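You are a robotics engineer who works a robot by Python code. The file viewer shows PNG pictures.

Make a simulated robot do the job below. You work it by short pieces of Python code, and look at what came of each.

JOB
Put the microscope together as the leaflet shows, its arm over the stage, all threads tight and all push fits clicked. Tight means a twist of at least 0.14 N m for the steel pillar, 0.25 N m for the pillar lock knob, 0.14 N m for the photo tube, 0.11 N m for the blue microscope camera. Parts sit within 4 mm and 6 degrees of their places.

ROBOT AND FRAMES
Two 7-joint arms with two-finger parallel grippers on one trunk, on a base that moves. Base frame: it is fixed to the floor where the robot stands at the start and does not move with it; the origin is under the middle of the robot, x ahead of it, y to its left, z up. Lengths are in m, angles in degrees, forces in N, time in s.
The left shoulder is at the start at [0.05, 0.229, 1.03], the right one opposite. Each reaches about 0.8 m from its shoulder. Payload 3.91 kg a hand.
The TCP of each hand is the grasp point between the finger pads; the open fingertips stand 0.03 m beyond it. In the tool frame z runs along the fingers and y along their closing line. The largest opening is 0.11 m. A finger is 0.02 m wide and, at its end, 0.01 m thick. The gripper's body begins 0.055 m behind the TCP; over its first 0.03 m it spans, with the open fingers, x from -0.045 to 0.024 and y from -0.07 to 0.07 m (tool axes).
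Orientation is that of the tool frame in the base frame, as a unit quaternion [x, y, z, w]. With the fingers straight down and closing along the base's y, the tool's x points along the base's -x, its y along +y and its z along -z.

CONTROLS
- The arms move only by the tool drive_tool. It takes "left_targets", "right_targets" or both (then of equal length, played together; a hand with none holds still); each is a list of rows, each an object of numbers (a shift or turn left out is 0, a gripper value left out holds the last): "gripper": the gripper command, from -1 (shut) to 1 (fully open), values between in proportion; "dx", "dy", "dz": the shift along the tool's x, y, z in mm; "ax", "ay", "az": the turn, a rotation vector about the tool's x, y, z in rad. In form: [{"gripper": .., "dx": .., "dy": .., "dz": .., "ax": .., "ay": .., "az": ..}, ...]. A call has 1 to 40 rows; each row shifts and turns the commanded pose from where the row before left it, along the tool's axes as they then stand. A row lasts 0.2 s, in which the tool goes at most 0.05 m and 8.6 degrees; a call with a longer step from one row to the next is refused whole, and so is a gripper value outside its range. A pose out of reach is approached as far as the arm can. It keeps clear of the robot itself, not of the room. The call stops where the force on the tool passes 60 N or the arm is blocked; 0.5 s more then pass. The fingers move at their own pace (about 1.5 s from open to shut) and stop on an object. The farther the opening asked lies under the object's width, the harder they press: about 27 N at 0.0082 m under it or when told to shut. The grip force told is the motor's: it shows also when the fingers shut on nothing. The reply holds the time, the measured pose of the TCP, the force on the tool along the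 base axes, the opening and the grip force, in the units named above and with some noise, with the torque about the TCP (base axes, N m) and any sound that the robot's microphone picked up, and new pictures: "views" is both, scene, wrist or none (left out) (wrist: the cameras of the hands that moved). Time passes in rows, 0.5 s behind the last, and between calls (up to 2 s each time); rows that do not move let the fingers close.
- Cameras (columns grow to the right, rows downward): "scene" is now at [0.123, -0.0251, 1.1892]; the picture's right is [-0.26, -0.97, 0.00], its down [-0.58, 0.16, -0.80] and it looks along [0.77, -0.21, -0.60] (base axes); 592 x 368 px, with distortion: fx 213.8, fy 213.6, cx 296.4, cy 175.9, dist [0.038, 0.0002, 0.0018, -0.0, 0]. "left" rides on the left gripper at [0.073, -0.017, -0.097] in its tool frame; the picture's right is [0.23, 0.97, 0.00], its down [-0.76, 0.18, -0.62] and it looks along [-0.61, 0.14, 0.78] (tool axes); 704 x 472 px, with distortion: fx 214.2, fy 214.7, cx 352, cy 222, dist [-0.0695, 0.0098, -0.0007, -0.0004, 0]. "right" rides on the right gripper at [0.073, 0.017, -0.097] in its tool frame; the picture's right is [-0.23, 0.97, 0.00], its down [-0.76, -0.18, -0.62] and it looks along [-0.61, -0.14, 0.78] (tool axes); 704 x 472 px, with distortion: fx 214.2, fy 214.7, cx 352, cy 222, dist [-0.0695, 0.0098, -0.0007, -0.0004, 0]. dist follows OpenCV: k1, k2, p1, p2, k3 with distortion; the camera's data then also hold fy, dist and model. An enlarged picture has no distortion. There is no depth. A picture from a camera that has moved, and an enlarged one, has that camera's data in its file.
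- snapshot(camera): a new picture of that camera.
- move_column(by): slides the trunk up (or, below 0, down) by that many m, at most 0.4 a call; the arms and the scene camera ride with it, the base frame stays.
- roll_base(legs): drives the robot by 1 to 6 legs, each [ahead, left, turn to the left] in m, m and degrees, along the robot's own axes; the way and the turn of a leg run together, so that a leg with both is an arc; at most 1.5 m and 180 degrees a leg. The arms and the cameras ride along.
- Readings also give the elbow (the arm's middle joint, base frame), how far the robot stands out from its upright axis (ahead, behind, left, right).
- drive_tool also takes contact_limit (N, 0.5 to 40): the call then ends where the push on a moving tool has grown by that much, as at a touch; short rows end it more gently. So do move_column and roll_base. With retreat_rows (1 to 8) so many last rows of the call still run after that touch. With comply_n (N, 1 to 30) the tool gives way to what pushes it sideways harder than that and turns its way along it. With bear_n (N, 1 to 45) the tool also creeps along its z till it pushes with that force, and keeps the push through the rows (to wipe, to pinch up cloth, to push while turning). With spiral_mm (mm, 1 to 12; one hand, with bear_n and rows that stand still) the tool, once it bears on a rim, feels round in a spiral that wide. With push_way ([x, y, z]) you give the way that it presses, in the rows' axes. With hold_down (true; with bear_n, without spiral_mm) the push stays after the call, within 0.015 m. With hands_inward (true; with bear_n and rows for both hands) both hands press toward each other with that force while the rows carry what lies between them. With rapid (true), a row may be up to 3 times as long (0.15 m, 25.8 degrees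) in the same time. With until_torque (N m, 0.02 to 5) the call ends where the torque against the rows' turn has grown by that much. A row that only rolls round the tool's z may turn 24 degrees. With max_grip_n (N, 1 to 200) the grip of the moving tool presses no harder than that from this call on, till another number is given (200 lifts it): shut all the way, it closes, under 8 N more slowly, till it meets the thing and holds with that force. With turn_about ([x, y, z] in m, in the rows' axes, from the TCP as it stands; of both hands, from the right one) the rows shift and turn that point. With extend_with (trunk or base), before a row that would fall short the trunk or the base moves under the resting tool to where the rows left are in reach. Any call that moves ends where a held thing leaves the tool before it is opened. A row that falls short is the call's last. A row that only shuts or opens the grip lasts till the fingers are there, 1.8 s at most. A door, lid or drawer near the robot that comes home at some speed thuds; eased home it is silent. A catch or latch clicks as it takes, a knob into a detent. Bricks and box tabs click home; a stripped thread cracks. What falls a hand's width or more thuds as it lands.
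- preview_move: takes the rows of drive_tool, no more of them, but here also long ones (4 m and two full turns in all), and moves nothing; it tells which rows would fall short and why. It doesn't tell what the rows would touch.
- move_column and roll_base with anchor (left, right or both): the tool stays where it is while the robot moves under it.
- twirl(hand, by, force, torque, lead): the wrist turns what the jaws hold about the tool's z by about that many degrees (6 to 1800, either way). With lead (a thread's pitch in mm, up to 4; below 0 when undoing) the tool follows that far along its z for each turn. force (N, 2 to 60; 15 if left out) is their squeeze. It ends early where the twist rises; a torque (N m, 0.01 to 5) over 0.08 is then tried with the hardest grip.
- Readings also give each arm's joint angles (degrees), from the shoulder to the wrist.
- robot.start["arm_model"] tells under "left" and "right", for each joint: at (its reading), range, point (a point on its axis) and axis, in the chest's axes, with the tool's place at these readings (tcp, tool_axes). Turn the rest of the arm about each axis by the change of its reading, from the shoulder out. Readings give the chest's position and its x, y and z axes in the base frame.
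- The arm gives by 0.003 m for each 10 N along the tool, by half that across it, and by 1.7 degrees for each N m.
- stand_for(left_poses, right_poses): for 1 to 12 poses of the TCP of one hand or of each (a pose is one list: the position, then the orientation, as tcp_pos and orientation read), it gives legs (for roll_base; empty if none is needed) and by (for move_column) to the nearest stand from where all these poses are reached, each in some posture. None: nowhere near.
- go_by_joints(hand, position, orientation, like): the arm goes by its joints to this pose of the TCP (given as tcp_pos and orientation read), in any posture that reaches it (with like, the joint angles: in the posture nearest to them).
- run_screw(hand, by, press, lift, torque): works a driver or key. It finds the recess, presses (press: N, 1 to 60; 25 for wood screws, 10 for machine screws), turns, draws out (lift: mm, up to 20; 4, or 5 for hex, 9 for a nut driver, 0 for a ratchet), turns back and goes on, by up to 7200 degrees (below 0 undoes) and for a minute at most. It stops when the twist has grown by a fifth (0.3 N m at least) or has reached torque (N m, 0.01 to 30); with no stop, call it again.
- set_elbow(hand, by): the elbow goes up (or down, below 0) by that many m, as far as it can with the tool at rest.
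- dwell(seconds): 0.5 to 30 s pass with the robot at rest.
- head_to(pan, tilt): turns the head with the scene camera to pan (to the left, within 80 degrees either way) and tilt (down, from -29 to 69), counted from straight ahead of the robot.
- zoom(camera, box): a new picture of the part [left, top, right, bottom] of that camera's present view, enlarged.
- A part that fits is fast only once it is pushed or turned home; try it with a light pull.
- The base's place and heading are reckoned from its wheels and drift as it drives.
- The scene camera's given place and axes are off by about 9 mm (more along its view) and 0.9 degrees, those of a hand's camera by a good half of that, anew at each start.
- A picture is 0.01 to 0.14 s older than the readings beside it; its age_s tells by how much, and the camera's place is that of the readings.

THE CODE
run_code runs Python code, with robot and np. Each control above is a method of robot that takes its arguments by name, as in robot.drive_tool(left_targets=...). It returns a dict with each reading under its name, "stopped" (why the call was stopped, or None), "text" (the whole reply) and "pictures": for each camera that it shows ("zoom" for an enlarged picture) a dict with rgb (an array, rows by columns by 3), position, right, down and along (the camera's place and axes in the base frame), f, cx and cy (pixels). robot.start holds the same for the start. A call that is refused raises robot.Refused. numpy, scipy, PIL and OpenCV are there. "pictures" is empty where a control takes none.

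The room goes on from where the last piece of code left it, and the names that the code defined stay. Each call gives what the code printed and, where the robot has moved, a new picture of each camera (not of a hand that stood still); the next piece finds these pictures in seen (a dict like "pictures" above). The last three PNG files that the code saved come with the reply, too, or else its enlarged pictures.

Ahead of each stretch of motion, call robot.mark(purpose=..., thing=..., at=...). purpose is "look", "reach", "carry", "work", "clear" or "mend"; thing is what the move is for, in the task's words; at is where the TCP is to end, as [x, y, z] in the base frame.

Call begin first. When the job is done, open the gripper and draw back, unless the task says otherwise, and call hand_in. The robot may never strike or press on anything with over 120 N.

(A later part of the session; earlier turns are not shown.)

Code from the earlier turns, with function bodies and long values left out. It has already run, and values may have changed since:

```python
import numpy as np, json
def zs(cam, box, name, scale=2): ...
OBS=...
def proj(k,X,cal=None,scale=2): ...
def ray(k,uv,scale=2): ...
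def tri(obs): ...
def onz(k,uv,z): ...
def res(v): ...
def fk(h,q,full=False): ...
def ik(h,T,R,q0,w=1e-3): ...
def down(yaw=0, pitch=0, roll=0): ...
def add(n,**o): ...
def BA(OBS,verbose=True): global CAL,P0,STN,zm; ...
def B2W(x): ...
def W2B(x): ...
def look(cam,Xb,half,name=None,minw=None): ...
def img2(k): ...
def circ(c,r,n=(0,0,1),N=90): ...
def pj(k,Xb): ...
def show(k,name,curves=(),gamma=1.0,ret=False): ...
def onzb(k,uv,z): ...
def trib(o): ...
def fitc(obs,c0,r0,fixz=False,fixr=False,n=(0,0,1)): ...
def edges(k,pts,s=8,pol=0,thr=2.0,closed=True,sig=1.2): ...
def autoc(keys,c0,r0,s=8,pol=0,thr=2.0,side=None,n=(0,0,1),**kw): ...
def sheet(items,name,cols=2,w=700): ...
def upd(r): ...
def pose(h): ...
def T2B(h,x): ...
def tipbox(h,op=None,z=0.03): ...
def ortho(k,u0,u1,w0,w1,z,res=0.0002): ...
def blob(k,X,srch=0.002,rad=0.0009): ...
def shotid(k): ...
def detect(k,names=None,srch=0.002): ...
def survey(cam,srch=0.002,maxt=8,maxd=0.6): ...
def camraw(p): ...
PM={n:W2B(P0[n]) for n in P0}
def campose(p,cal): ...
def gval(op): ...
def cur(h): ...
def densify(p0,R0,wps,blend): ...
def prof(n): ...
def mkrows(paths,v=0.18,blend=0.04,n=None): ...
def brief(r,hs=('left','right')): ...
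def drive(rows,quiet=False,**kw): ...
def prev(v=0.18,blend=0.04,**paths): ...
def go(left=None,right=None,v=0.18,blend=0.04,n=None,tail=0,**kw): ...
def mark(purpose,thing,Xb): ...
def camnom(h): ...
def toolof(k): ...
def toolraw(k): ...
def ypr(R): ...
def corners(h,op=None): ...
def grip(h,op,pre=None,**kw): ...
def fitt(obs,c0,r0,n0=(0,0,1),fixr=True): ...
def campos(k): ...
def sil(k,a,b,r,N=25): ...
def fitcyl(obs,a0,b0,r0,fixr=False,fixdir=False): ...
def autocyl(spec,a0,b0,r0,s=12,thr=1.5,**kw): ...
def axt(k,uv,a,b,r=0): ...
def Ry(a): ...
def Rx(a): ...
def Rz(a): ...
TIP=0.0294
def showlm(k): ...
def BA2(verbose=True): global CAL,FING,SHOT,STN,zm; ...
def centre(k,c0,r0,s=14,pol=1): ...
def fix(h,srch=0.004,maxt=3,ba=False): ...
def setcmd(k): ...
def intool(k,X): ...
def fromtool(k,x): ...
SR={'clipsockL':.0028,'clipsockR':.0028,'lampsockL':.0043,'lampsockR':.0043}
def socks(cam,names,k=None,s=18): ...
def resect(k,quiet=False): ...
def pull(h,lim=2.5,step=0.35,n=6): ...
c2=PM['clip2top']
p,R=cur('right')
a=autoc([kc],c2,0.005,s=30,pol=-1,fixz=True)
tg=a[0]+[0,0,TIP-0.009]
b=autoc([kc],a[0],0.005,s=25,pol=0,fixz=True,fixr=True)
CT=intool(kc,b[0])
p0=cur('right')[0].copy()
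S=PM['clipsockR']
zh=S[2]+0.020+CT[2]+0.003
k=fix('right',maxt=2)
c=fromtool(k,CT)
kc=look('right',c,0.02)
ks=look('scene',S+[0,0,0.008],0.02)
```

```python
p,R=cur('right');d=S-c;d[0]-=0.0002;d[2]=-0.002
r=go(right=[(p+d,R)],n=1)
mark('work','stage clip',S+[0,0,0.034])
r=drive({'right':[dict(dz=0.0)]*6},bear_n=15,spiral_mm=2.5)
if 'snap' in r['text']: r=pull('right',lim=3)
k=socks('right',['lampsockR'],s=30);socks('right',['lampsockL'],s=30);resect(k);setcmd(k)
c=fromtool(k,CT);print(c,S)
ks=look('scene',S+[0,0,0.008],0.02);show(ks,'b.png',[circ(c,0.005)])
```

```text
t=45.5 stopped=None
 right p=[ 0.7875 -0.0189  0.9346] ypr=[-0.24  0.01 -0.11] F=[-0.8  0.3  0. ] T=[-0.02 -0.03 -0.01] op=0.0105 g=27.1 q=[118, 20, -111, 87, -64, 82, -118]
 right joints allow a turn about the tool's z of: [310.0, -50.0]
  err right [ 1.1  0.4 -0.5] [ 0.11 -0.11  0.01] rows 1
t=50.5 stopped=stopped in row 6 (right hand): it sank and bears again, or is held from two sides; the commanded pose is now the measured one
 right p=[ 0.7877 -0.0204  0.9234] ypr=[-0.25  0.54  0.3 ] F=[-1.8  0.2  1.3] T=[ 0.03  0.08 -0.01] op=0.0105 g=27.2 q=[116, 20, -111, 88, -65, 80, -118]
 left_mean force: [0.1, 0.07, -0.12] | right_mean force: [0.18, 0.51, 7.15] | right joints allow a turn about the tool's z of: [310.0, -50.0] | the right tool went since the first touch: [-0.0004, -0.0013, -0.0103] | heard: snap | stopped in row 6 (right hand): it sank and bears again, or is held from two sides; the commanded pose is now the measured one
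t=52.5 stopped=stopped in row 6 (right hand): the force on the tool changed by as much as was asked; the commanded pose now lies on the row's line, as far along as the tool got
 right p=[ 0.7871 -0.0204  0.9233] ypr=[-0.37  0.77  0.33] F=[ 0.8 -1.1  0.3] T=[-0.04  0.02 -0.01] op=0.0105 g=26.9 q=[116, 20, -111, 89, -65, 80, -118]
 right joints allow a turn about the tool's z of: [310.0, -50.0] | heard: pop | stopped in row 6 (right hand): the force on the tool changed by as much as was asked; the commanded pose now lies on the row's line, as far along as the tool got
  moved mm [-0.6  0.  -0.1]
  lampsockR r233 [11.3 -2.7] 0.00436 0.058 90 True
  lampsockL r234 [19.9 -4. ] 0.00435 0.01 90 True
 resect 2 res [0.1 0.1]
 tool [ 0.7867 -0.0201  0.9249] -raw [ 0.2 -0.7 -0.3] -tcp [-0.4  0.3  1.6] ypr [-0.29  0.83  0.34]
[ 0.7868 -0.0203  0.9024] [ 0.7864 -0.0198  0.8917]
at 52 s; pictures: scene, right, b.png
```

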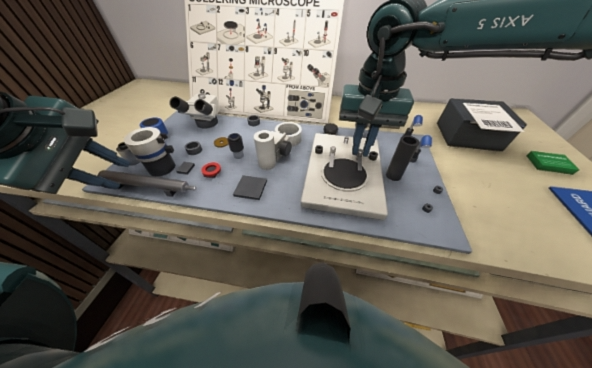

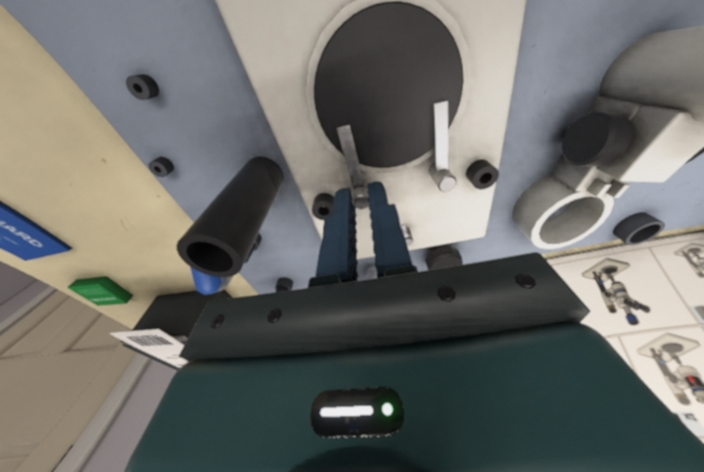

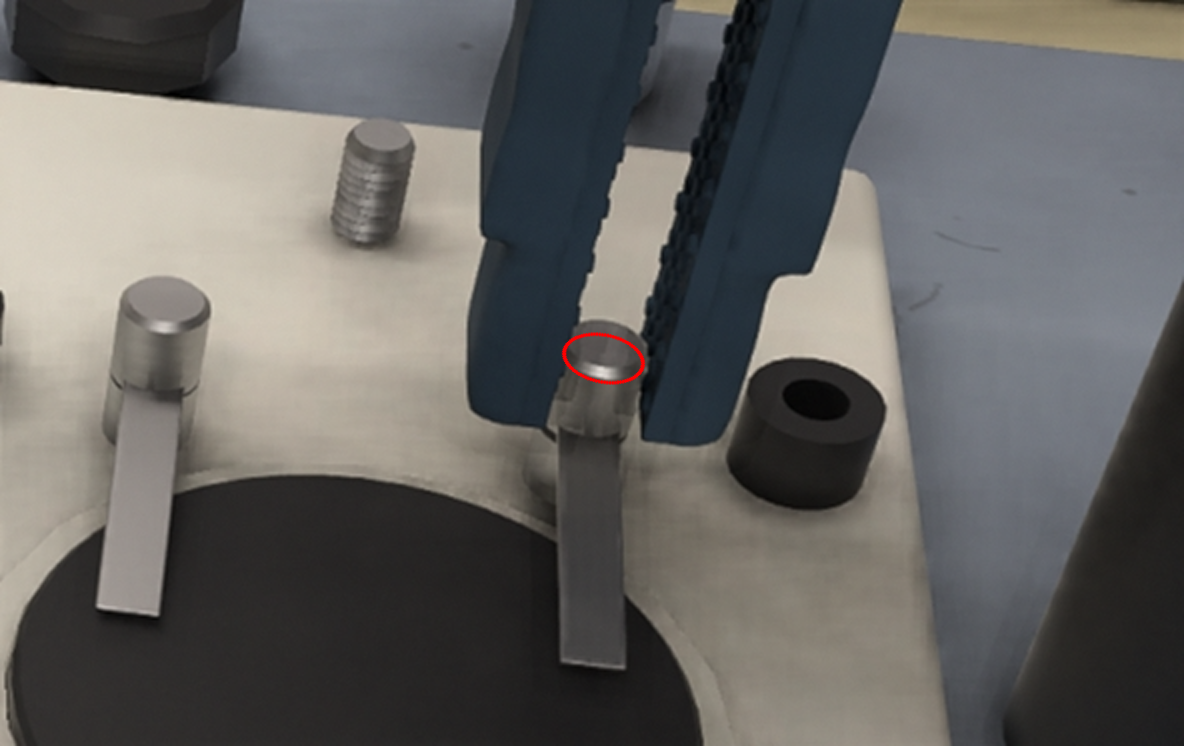

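```python
mark('mend','stage clip',S+[0,0,0.034])
p,R=cur('right')
r=go(right=[([p[0],p[1],p[2]+0.005],R),([S[0]+0.0001,S[1]+0.0002,0.9352],down(-0.3))],n=3,blend=0.002)
k=socks('right',['lampsockR'],s=30);socks('right',['lampsockL'],s=30);resect(k);setcmd(k)
kc=look('right',fromtool(k,CT),0.02);ks=look('scene',S+[0,0,0.008],0.02)
c=fromtool(k,CT);print(c,S)
show(kc,'a.png',[circ(c,0.005)]);show(ks,'b.png',[circ(c,0.005)])
```

```text
t=53.5 stopped=None
 right p=[ 0.7872 -0.0182  0.9333] ypr=[-0.24  0.08  0.24] F=[ 0.2  0.4 -1. ] T=[ 0.02 -0.03  0.01] op=0.0105 g=26.9 q=[117, 20, -110, 87, -64, 82, -118]
 right joints allow a turn about the tool's z of: [310.0, -50.0]
  err right [ 0.7  1.4 -1.9] [ 0.24 -0.08  0.06] rows 3
  lampsockR r236 [-33.6   2.9] 0.00435 0.014 90 True
  lampsockL r237 [-38.3   2.2] 0.00433 0.011 90 True
 resect 2 res [0.2 0.2]
 tool [ 0.7875 -0.0187  0.9342] -raw [0.2 1.7 0.1] -tcp [ 0.3 -0.5  0.9] ypr [-0.24  0.    0.23]
[ 0.7873 -0.0189  0.9117] [ 0.7864 -0.0198  0.8917]
at 53 s; pictures: scene, right, a.png, b.png
```

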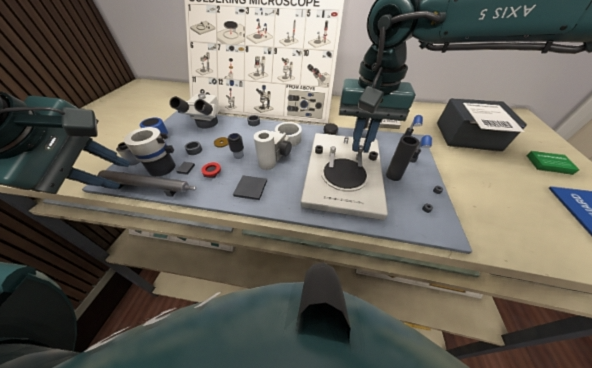

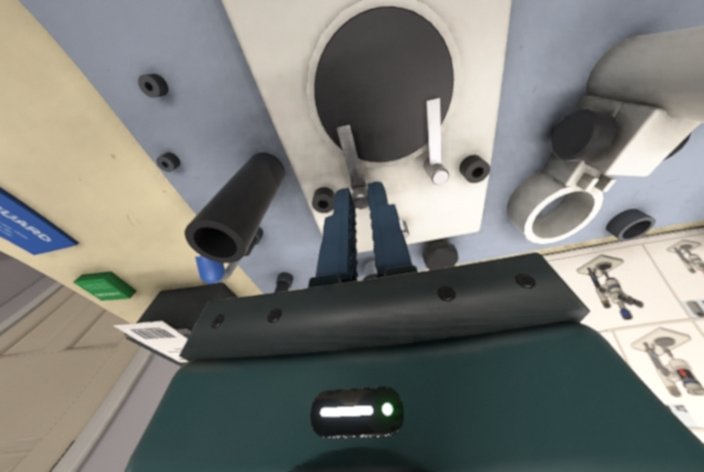

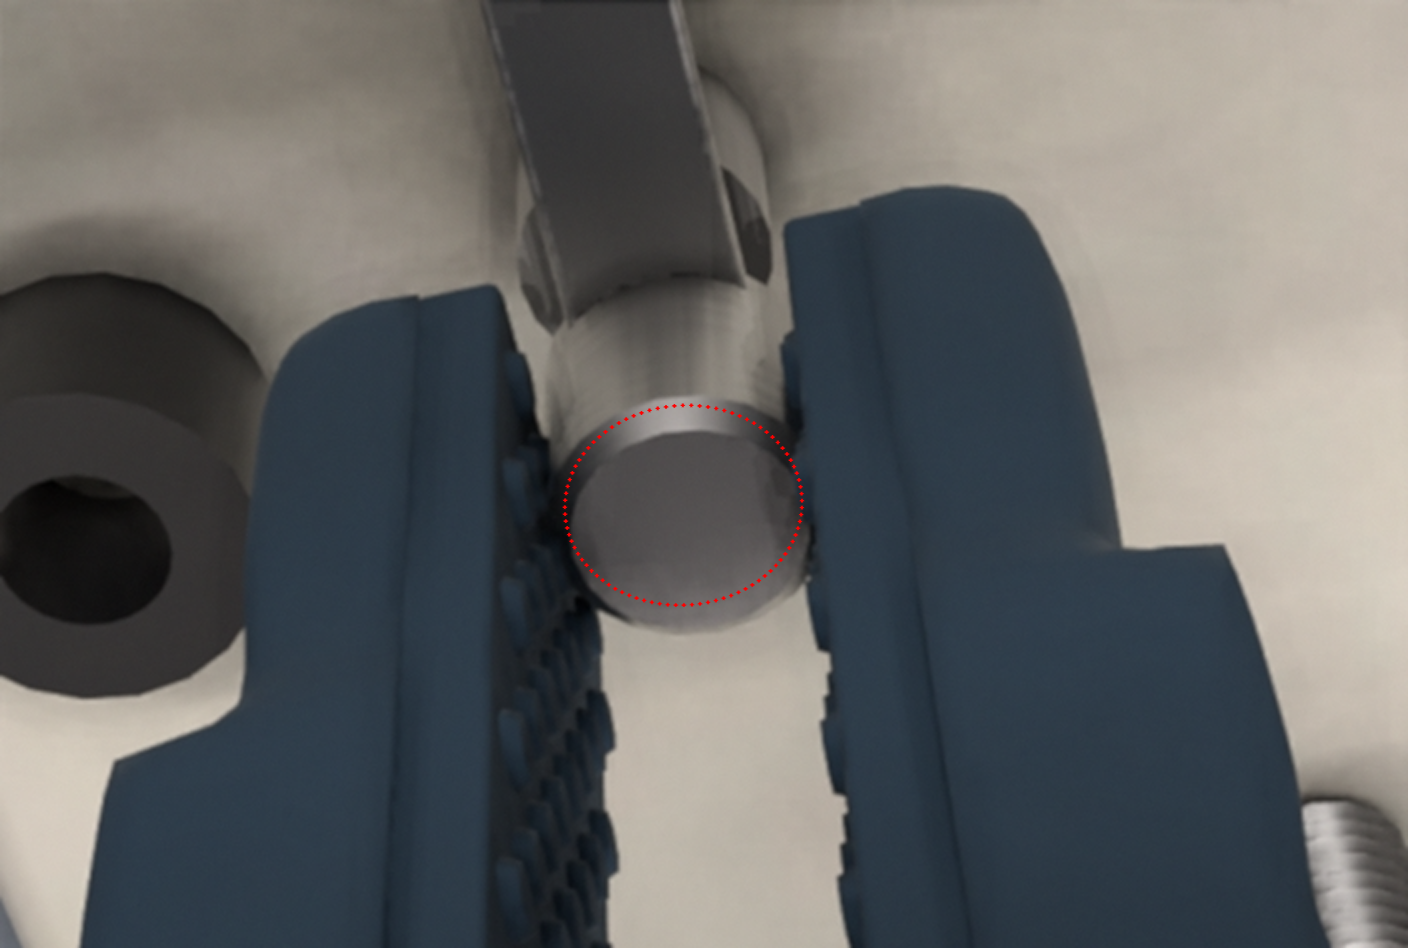

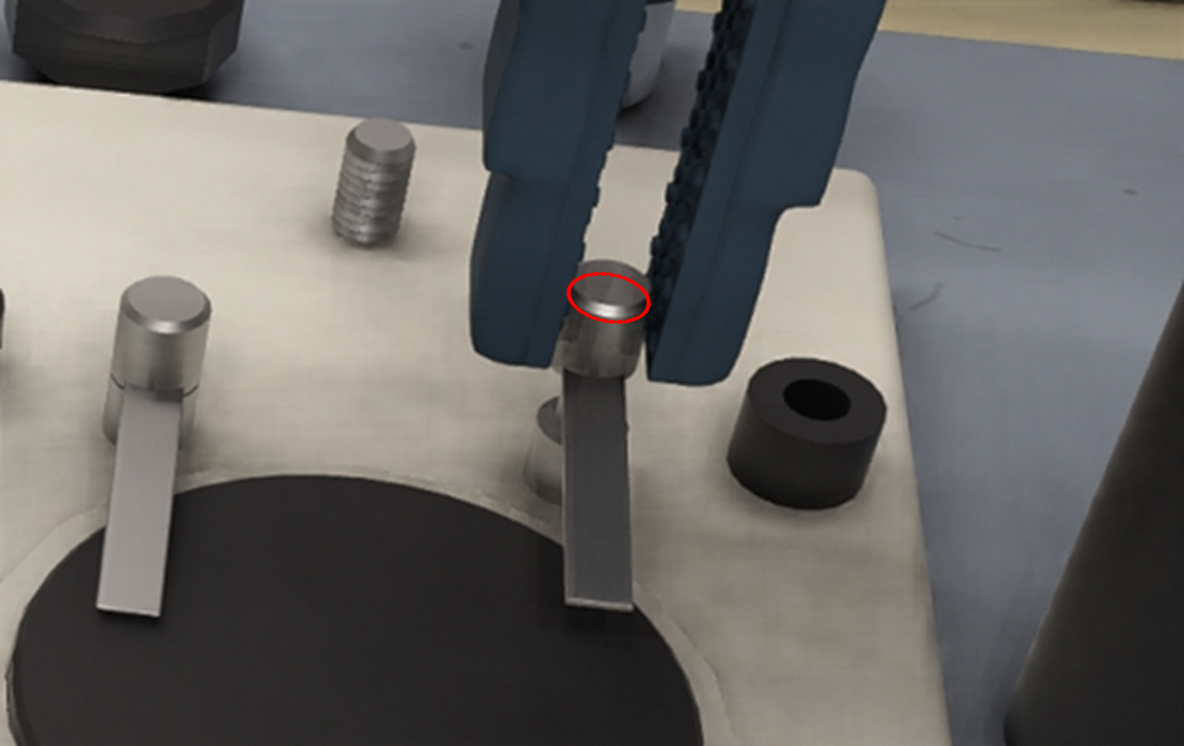

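```python
kt=look('right',c+[-0.025,0,-0.008],0.03,'a.png');print(kt,ks,kc)
c,r_,e=fitc({kc:[(572,530),(690,433),(810,528),(690,628),(600,468),(775,460)],ks:[(573,283),(608,261),(650,288),(612,307)]},c,0.005,fixr=True);print(c,e,intool(kc,c))
```

```text
r240 s239 r238
[ 0.7873 -0.0187  0.9138] 0.11950625353614525 [ 0.0002 -0.0001  0.0204]
at 53 s; pictures: a.png
```

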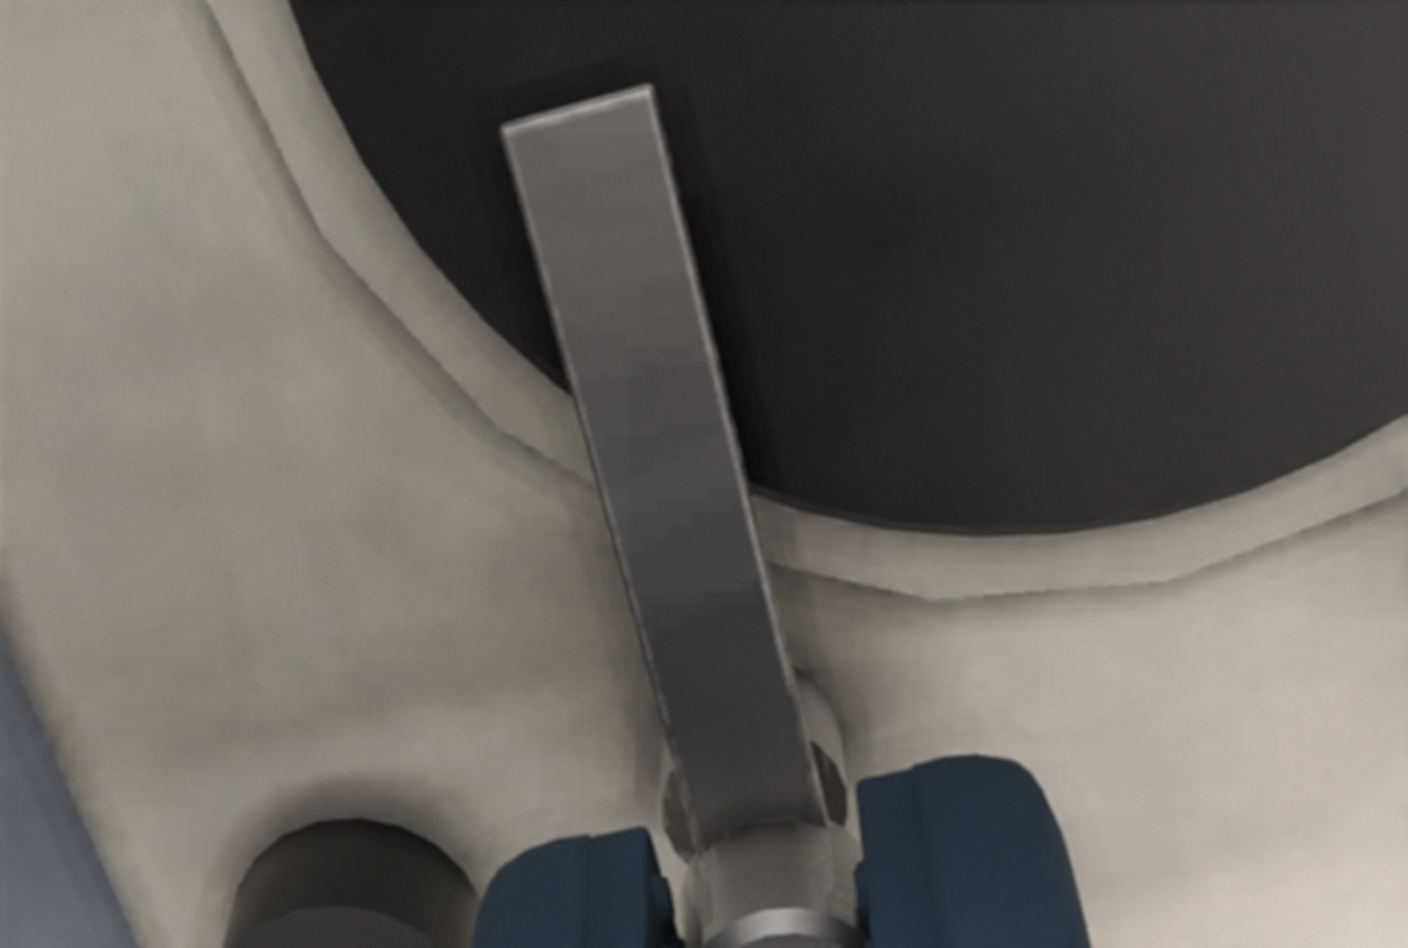

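```python
t,e=trib({kt:(578,106),ks:(598,605)});print(t,e,t-c)
print('rest',PM['clip1tip']-PM['clip1top'],PM['clip2tip']-PM['clip2top'])
v=t-c;print(np.degrees(np.arctan2(v[2],-v[0])),np.degrees(np.arctan2(-0.0164,0.0447)),np.degrees(np.arctan2(v[1],-v[0])))
```

```text
[ 0.7409 -0.0189  0.9002] [0. 0.] [-0.0463 -0.0001 -0.0136]
rest [-0.0448  0.0005 -0.016 ] [-0.0447  0.0002 -0.0169]
-16.38694922637696 -20.147601399610792 -0.18223015381804816
at 53 s; pictures: none, as the robot has not moved
```

```python
def carry_to(h,X,Xn,Q=np.eye(3)):
    """pose of hand h that takes the held point X to Xn, turned by Q (bench frame)"""
    p,R=cur(h);return np.asarray(Xn)+Q@(p-np.asarray(X)),Q@R
def press(h,N,way=(0,0,-1),spiral=None,rows=6,**kw):
    w=cur(h)[1].T@np.array(way,float);w/=np.linalg.norm(w)
    if w[2]<0.9998: kw['push_way']=[float(x) for x in w]
    if spiral: kw['spiral_mm']=spiral
    return drive({h:[dict(dz=0.0)]*rows},bear_n=N,**kw)
pin=c+Ry(3.7)@np.array([0,0,-0.020]);print(pin)
pn,Rn=carry_to('right',pin,S+[0,0,0.001],Rx(-0.2)@Ry(-3.7))
pinT=cur('right')[1].T@(pin-cur('right')[0])
r=go(right=[(pn,Rn)],n=2)
k=socks('right',['lampsockR'],s=35);socks('right',['lampsockL'],s=35);resect(k);setcmd(k)
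pin=fromtool(k,pinT);print((pin-S)*1000)
if np.linalg.norm((pin-S)[:2])>0.0005:
    r=go(right=[carry_to('right',pin,[S[0],S[1],min(pin[2],S[2]+0.001)])],n=1)
r=press('right',10,spiral=2)
ks=look('scene',S+[0,0,0.008],0.02,'b.png')
```

```text
[ 0.786  -0.0187  0.8939]
t=54.2 stopped=None
 right p=[ 0.7847 -0.0202  0.9316] ypr=[-0.14  3.5  -0.24] F=[-0.9  1.1  0.5] T=[0.01 0.01 0.04] op=0.0105 g=27.2 q=[118, 21, -111, 91, -67, 79, -116]
 right joints allow a turn about the tool's z of: [310.0, -60.0]
  err right [-0.6 -0.6 -1.4] [-0.28  0.21  0.07] rows 2
  lampsockR r241 [ 7.8 18.3] 0.00503 0.286 33 False
  lampsockL r242 [-7.1 16.3] 0.00534 0.325 37 False
 NO LANDMARKS
 tool [ 0.7826 -0.0208  0.932 ] -raw [0. 0. 0.] -tcp [-2.1 -0.6  0.4] ypr [-0.18  3.39 -0.14]
[-2.97   -1.3376  0.0353]
t=54.7 stopped=None
 right p=[ 0.7871 -0.0203  0.9325] ypr=[-0.25  3.39 -0.25] F=[-0.6  0.2  2.1] T=[-0.01  0.07  0.01] op=0.0105 g=27.2 q=[118, 21, -111, 90, -67, 80, -116]
 right joints allow a turn about the tool's z of: [310.0, -60.0]
  err right [ 1.5 -0.9  0.5] [-0.11  0.01 -0.08] rows 1
t=63.4 stopped=stopped in row 6 (right hand): it sank and bears again, or is held from two sides; the commanded pose is now the measured one
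 right p=[ 0.7856 -0.0191  0.9222] ypr=[-0.48  4.26 -0.71] F=[ 0.6  0.2 -0.6] T=[ 0.04 -0.02  0.01] op=0.0106 g=27.1 q=[117, 21, -111, 92, -69, 79, -114]
 left_mean force: [0.03, -0.05, -0.05] | right_mean force: [-0.22, -0.42, 7.31] | right joints allow a turn about the tool's z of: [300.0, -60.0] | the right tool went since the first touch: [-0.0019, 0.0012, -0.011] | heard: snap | stopped in row 6 (right hand): it sank and bears again, or is held from two sides; the commanded pose is now the measured one
at 63 s; pictures: scene, right, b.png
```

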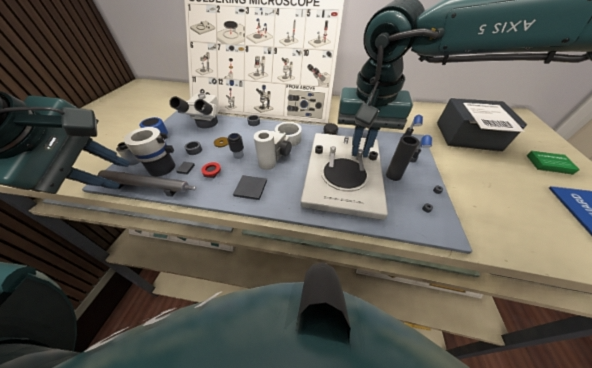

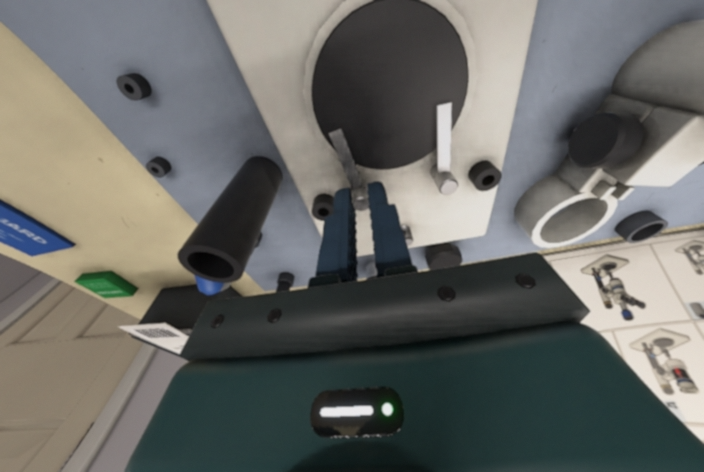

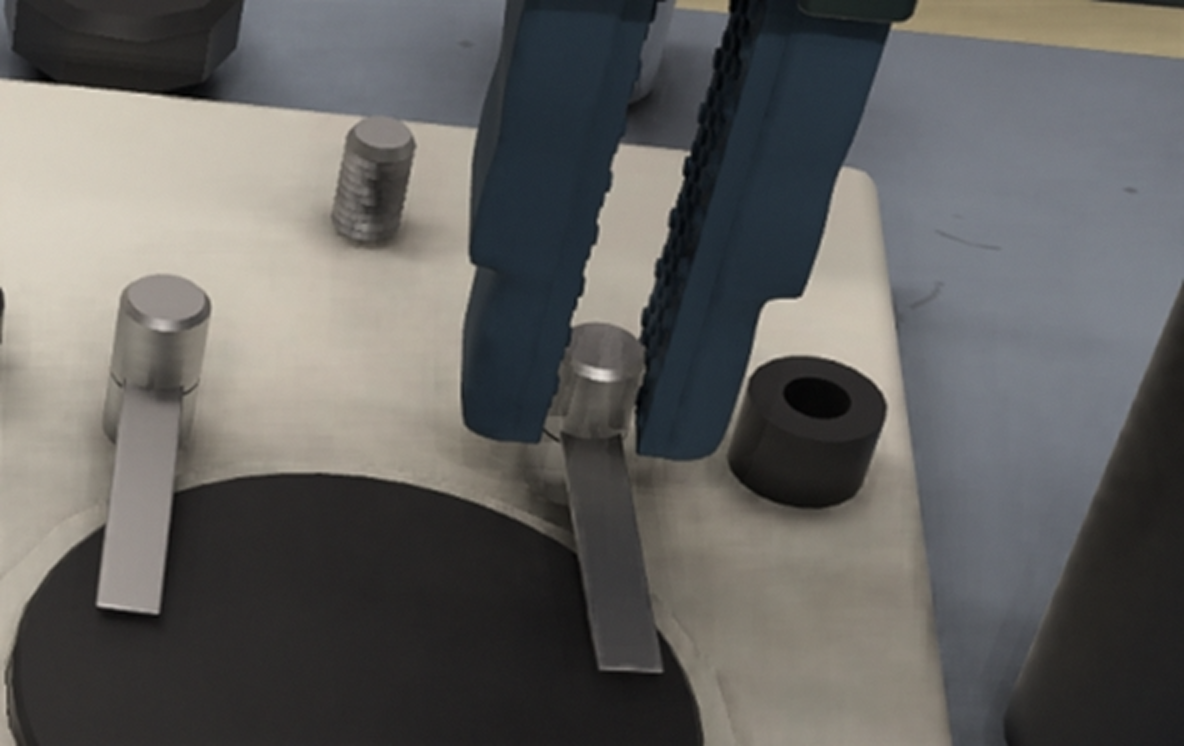

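```python
def socks(cam,names,k=None,s=None):
    if k is None:
        X=np.array([PM[n] for n in names]);k=look(cam,(X.max(0)+X.min(0))/2,np.ptp(X,axis=0).max()/2+0.012)
    for n in names:
        best=None
        for off in [(0,0)]+[(0.002*np.cos(t),0.002*np.sin(t)) for t in np.arange(6)*np.pi/3]:
            try:
                a=centre(k,PM[n]+[off[0],off[1],0],SR[n],s=max(8,np.linalg.norm(pj(k,PM[n]+[0,SR[n]*.45,0])-pj(k,PM[n]))))
                if abs(a[1]-SR[n])<0.00025 and a[2]<0.06 and a[3]>70: best=a;break
            except Exception as ex: pass
        if best: OBS[n][k]=best[0];print(' ',n,k,np.round(np.array(best[0])-pj(k,PM[n]),1))
        else: print(' ',n,'NOT FOUND')
    return k
k=socks('right',['lampsockR']);socks('right',['lampsockL']);resect(k);setcmd(k)
t1=onzb(ks,(630,670),0.888);t2=onzb(ks,(129,610),0.888)
print(t1,np.degrees(np.arctan2(t1[1]-S[1],S[0]-t1[0])),t2,np.degrees(np.arctan2(t2[1]-PM['clipsockL'][1],S[0]-t2[0])))
print(onzb(ks,(603,348),0.9037),onzb(ks,(166,298),0.9037))
```

```text
lampsockR r244 [-6.2 -2.6]
  lampsockL r245 [-17.3  -1.5]
 resect 2 res [0.1 0.2]
 tool [ 0.785  -0.0194  0.9225] -raw [-0.2  0.4  0.5] -tcp [-0.6 -0.2  0.3] ypr [-0.48  4.24 -0.75]
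[ 0.7433 -0.0253  0.888 ] -7.341861958615904 [0.743  0.0364 0.888 ] 0.1887207703513942
[ 0.7868 -0.0199  0.9037] [0.7872 0.0363 0.9037]
at 63 s; pictures: 345_zoom.png, 347_zoom.png
```

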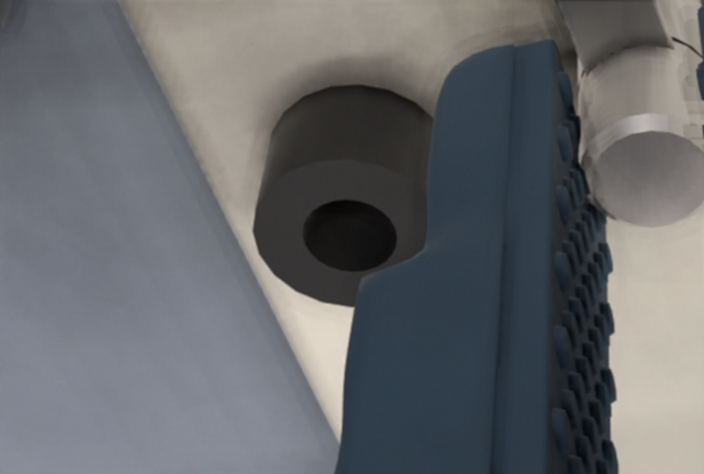

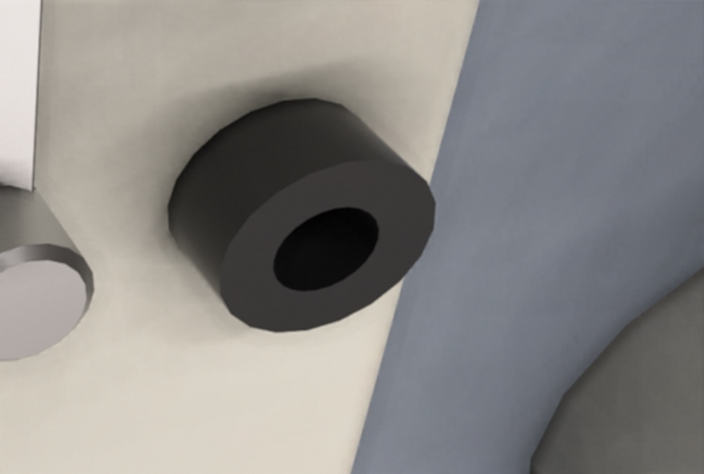

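```python
mark('mend','stage clip',cur('right')[0])
X=S+[0,0,0.008]
r=go(right=[carry_to('right',X,X-[0,0,0.0007],Rz(-7.3))],n=3)
ks=look('scene',S+[0,0,0.008],0.02,'b.png')
```

```text
t=64.4 stopped=None
 right p=[ 0.7861 -0.0202  0.9223] ypr=[-7.9   3.93 -0.97] F=[-2.1 -4.2  4. ] T=[0.02 0.03 0.08] op=0.0106 g=27.1 q=[117, 20, -111, 91, -69, 79, -107]
 right joints allow a turn about the tool's z of: [300.0, -60.0]
  err right [ 1.  -1.   0.5] [-0.18  0.33 -0.14] rows 3
at 64 s; pictures: scene, right, b.png
```

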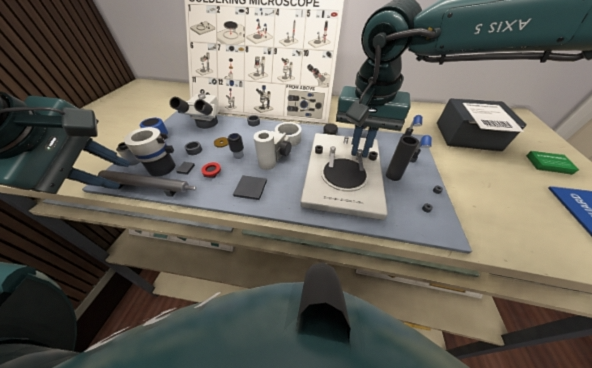

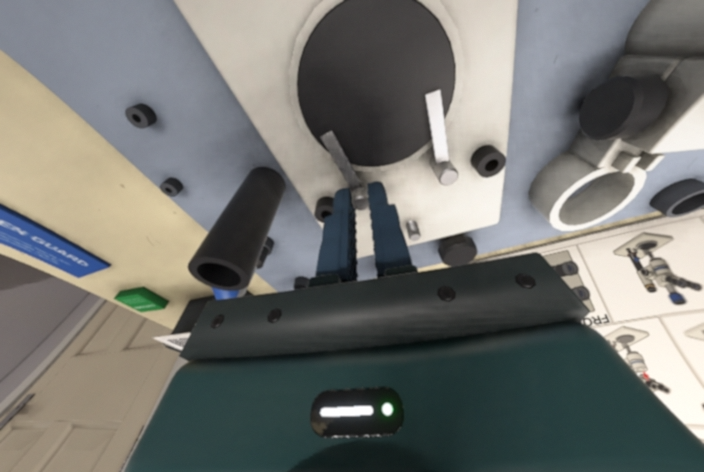

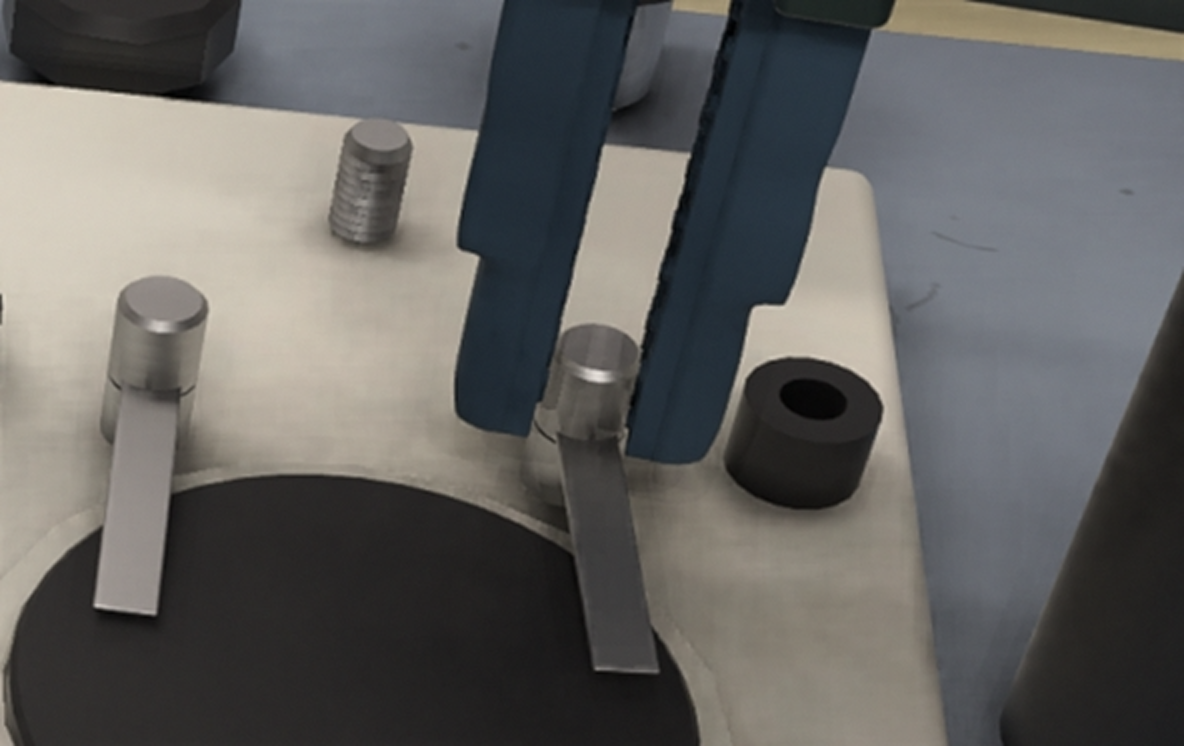

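```python
p,R=cur('right')
a1=(p+[-0.0003,-0.0005,0.0045],R)
X=np.array([S[0],S[1],p[2]]);Q=Rz(-7.3)
a2=(X+[-0.0003,-0.0005,0.0075]+Q@(p-X),Q@R)
r=go(right=[a1,a2],n=5,blend=0.001)
k=socks('right',['lampsockL']);socks('right',['lampsockR']);resect(k);setcmd(k)
kt=look('right',S+[-0.022,0,0.008],0.033,'a.png');ks=look('scene',S+[0,0,0.008],0.02,'b.png')
```

```text
t=65.6 stopped=None
 right p=[ 0.7858 -0.02    0.929 ] ypr=[-14.85   4.16  -0.92] F=[ 0.8 -0.2 -0.2] T=[-0.04 -0.02  0.02] op=0.0106 g=26.8 q=[118, 20, -111, 91, -68, 80, -100]
 right joints allow a turn about the tool's z of: [290.0, -70.0] | heard: pop
  err right [-0.   0.7 -0.8] [-0.01 -0.23  0.35] rows 5
  lampsockL r247 [-26.4 -15. ]
  lampsockR NOT FOUND
 resect 1 res [0.1]
 tool [ 0.7857 -0.0186  0.9291] -raw [0.7 0.6 0.7] -tcp [-0.   1.4  0.1] ypr [-14.84   4.22  -0.96]
at 66 s; pictures: scene, right, a.png, b.png
```

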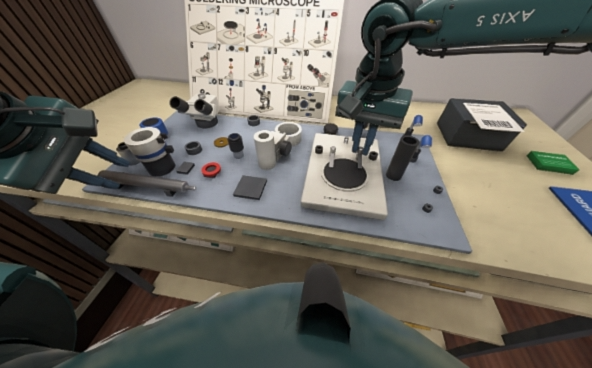

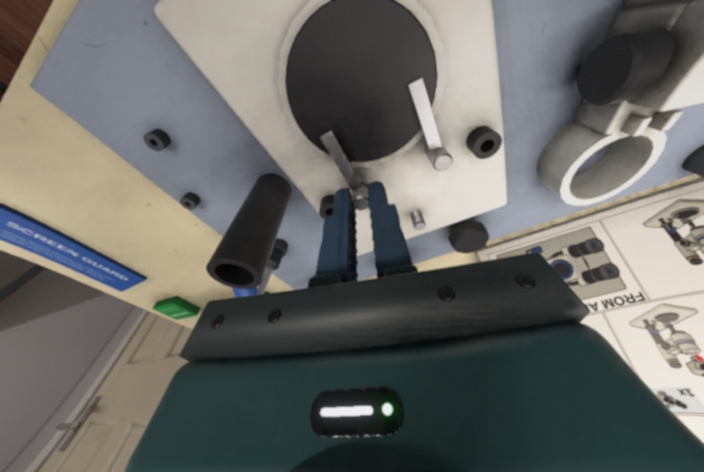

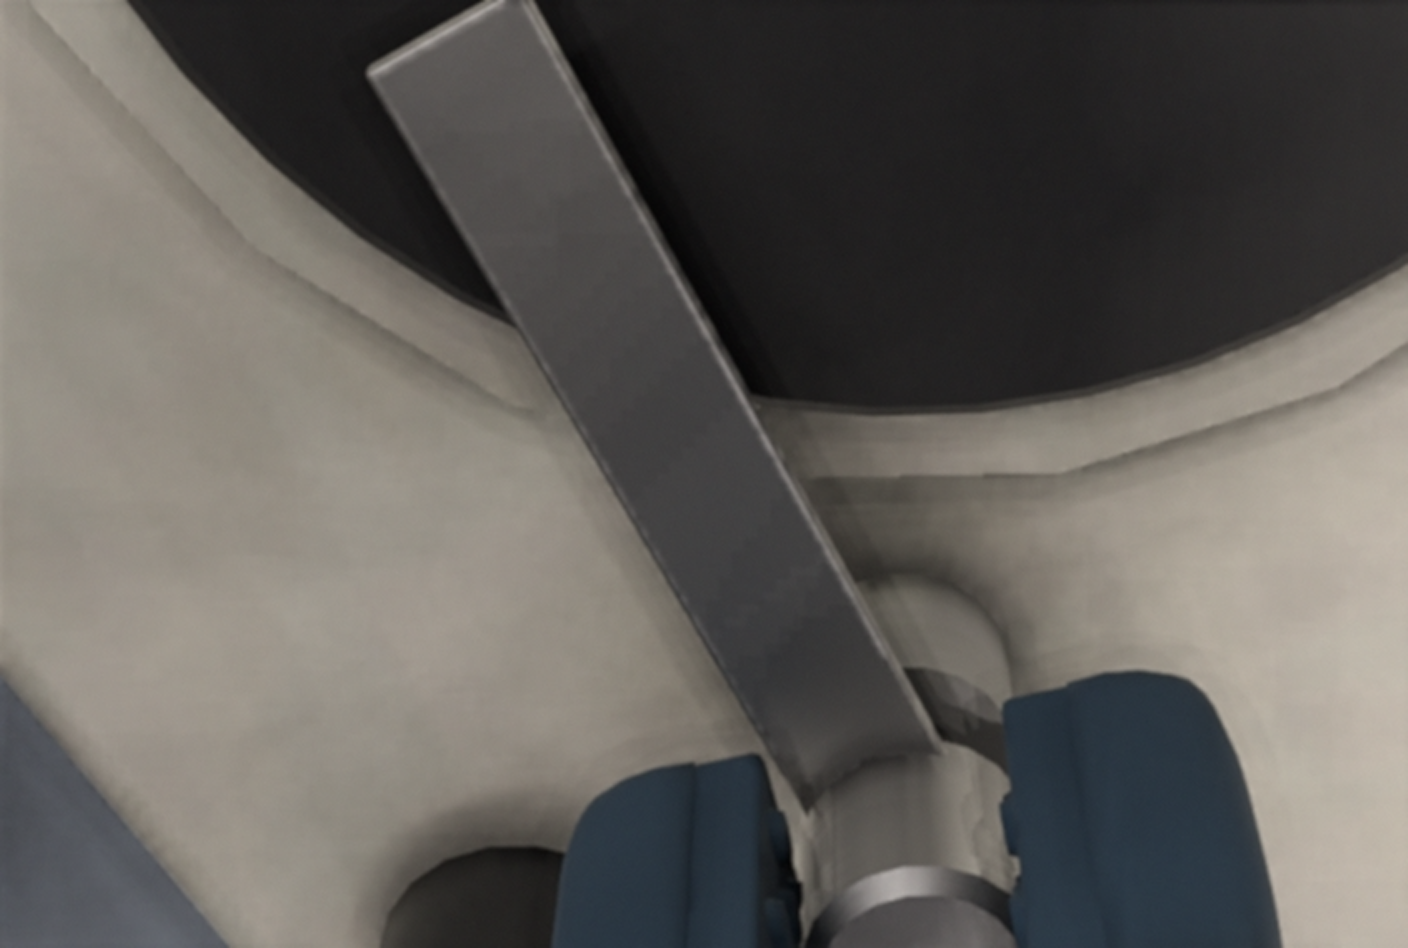

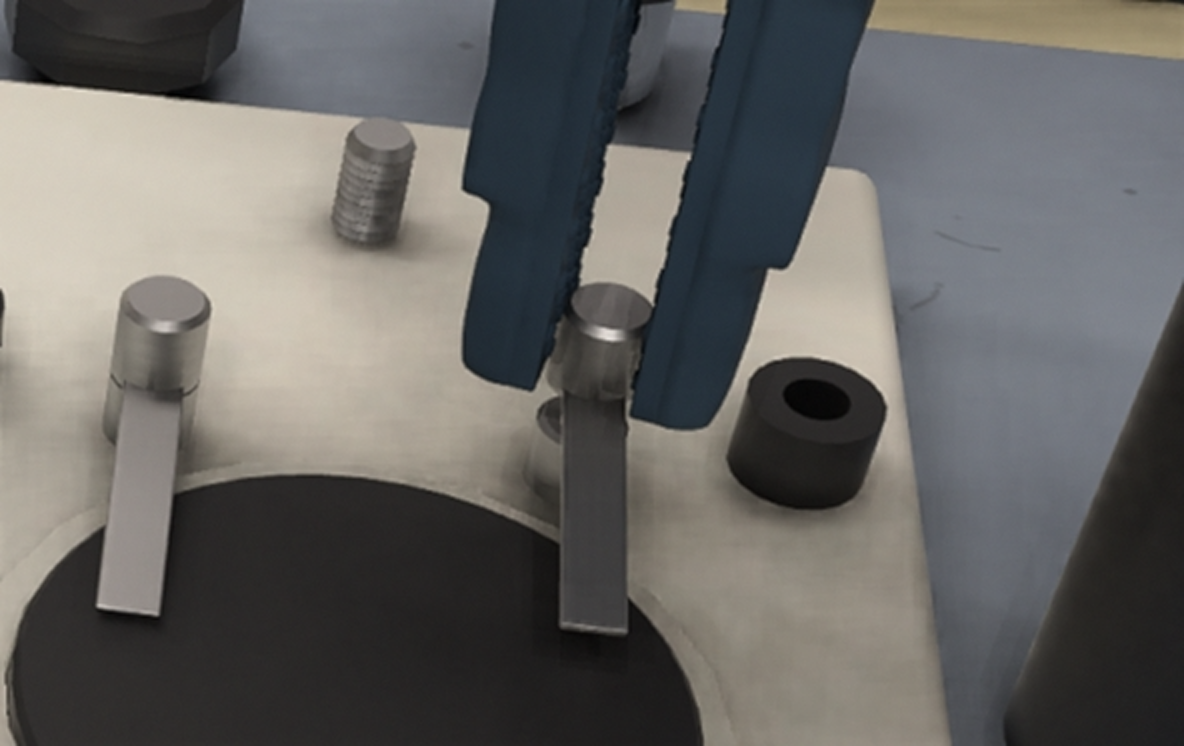

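```python
r=press('right',10,spiral=1)
ks=look('scene',S+[0,0,0.008],0.02,'b.png')
```

```text
t=67.6 stopped=stopped in row 6 (right hand): it sank and bears again, or is held from two sides; the commanded pose is now the measured one
 right p=[ 0.7858 -0.0195  0.9221] ypr=[-14.97   4.24  -0.78] F=[-2.9 -1.1 -0.4] T=[0.02 0.01 0.  ] op=0.0106 g=27.4 q=[117, 20, -112, 91, -69, 79, -100]
 left_mean force: [0.11, 0.1, -0.2] | right_mean force: [0.24, -1.12, 5.46] | right joints allow a turn about the tool's z of: [290.0, -70.0] | the right tool went since the first touch: [0.0001, -0.0005, -0.0008] | heard: snap | stopped in row 6 (right hand): it sank and bears again, or is held from two sides; the commanded pose is now the measured one
at 68 s; pictures: scene, right, b.png
```

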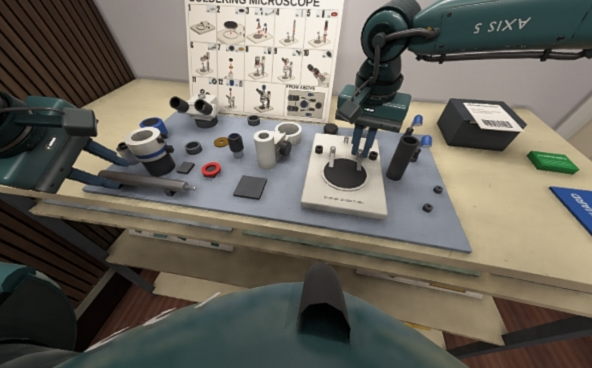

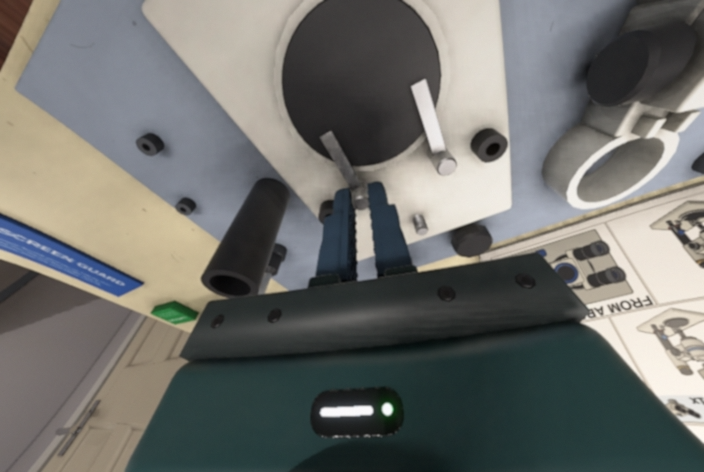

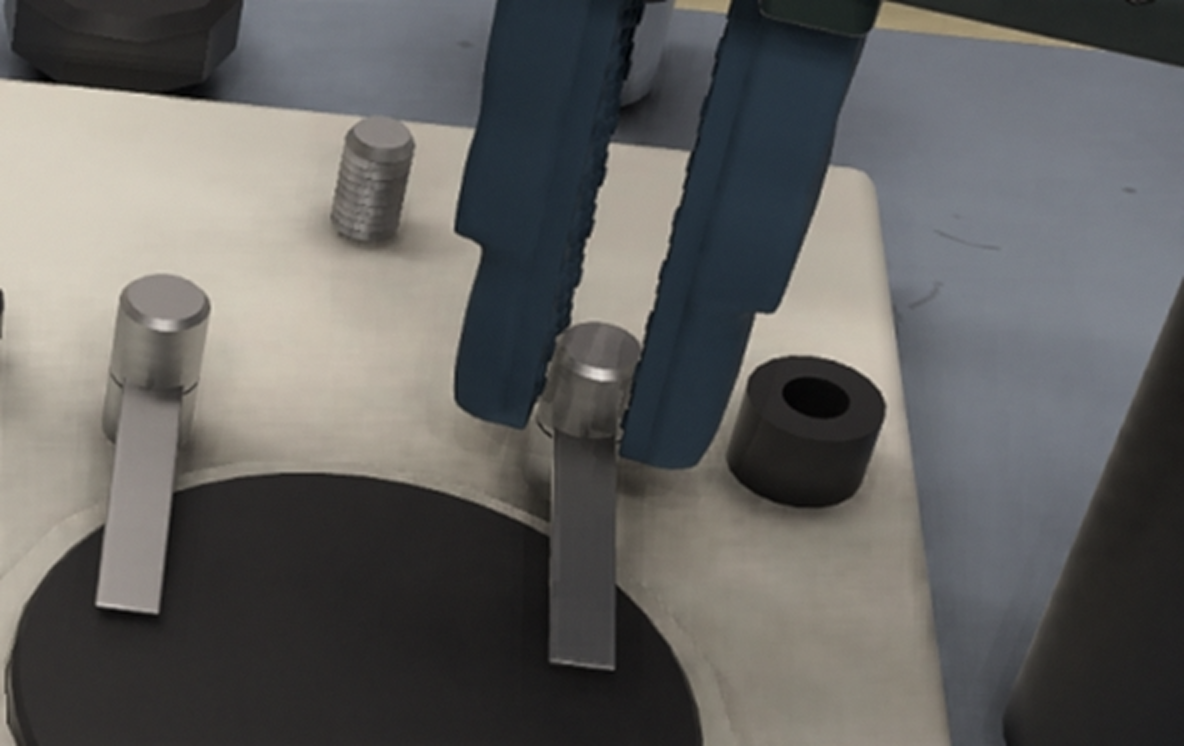

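```python
show('l117','a.png');show('l123','b.png')
k1=look('scene',[0.865,-0.145,0.905],0.05,'c.png');print(k1)
```

```text
s252
at 68 s; pictures: a.png, b.png, c.png
```

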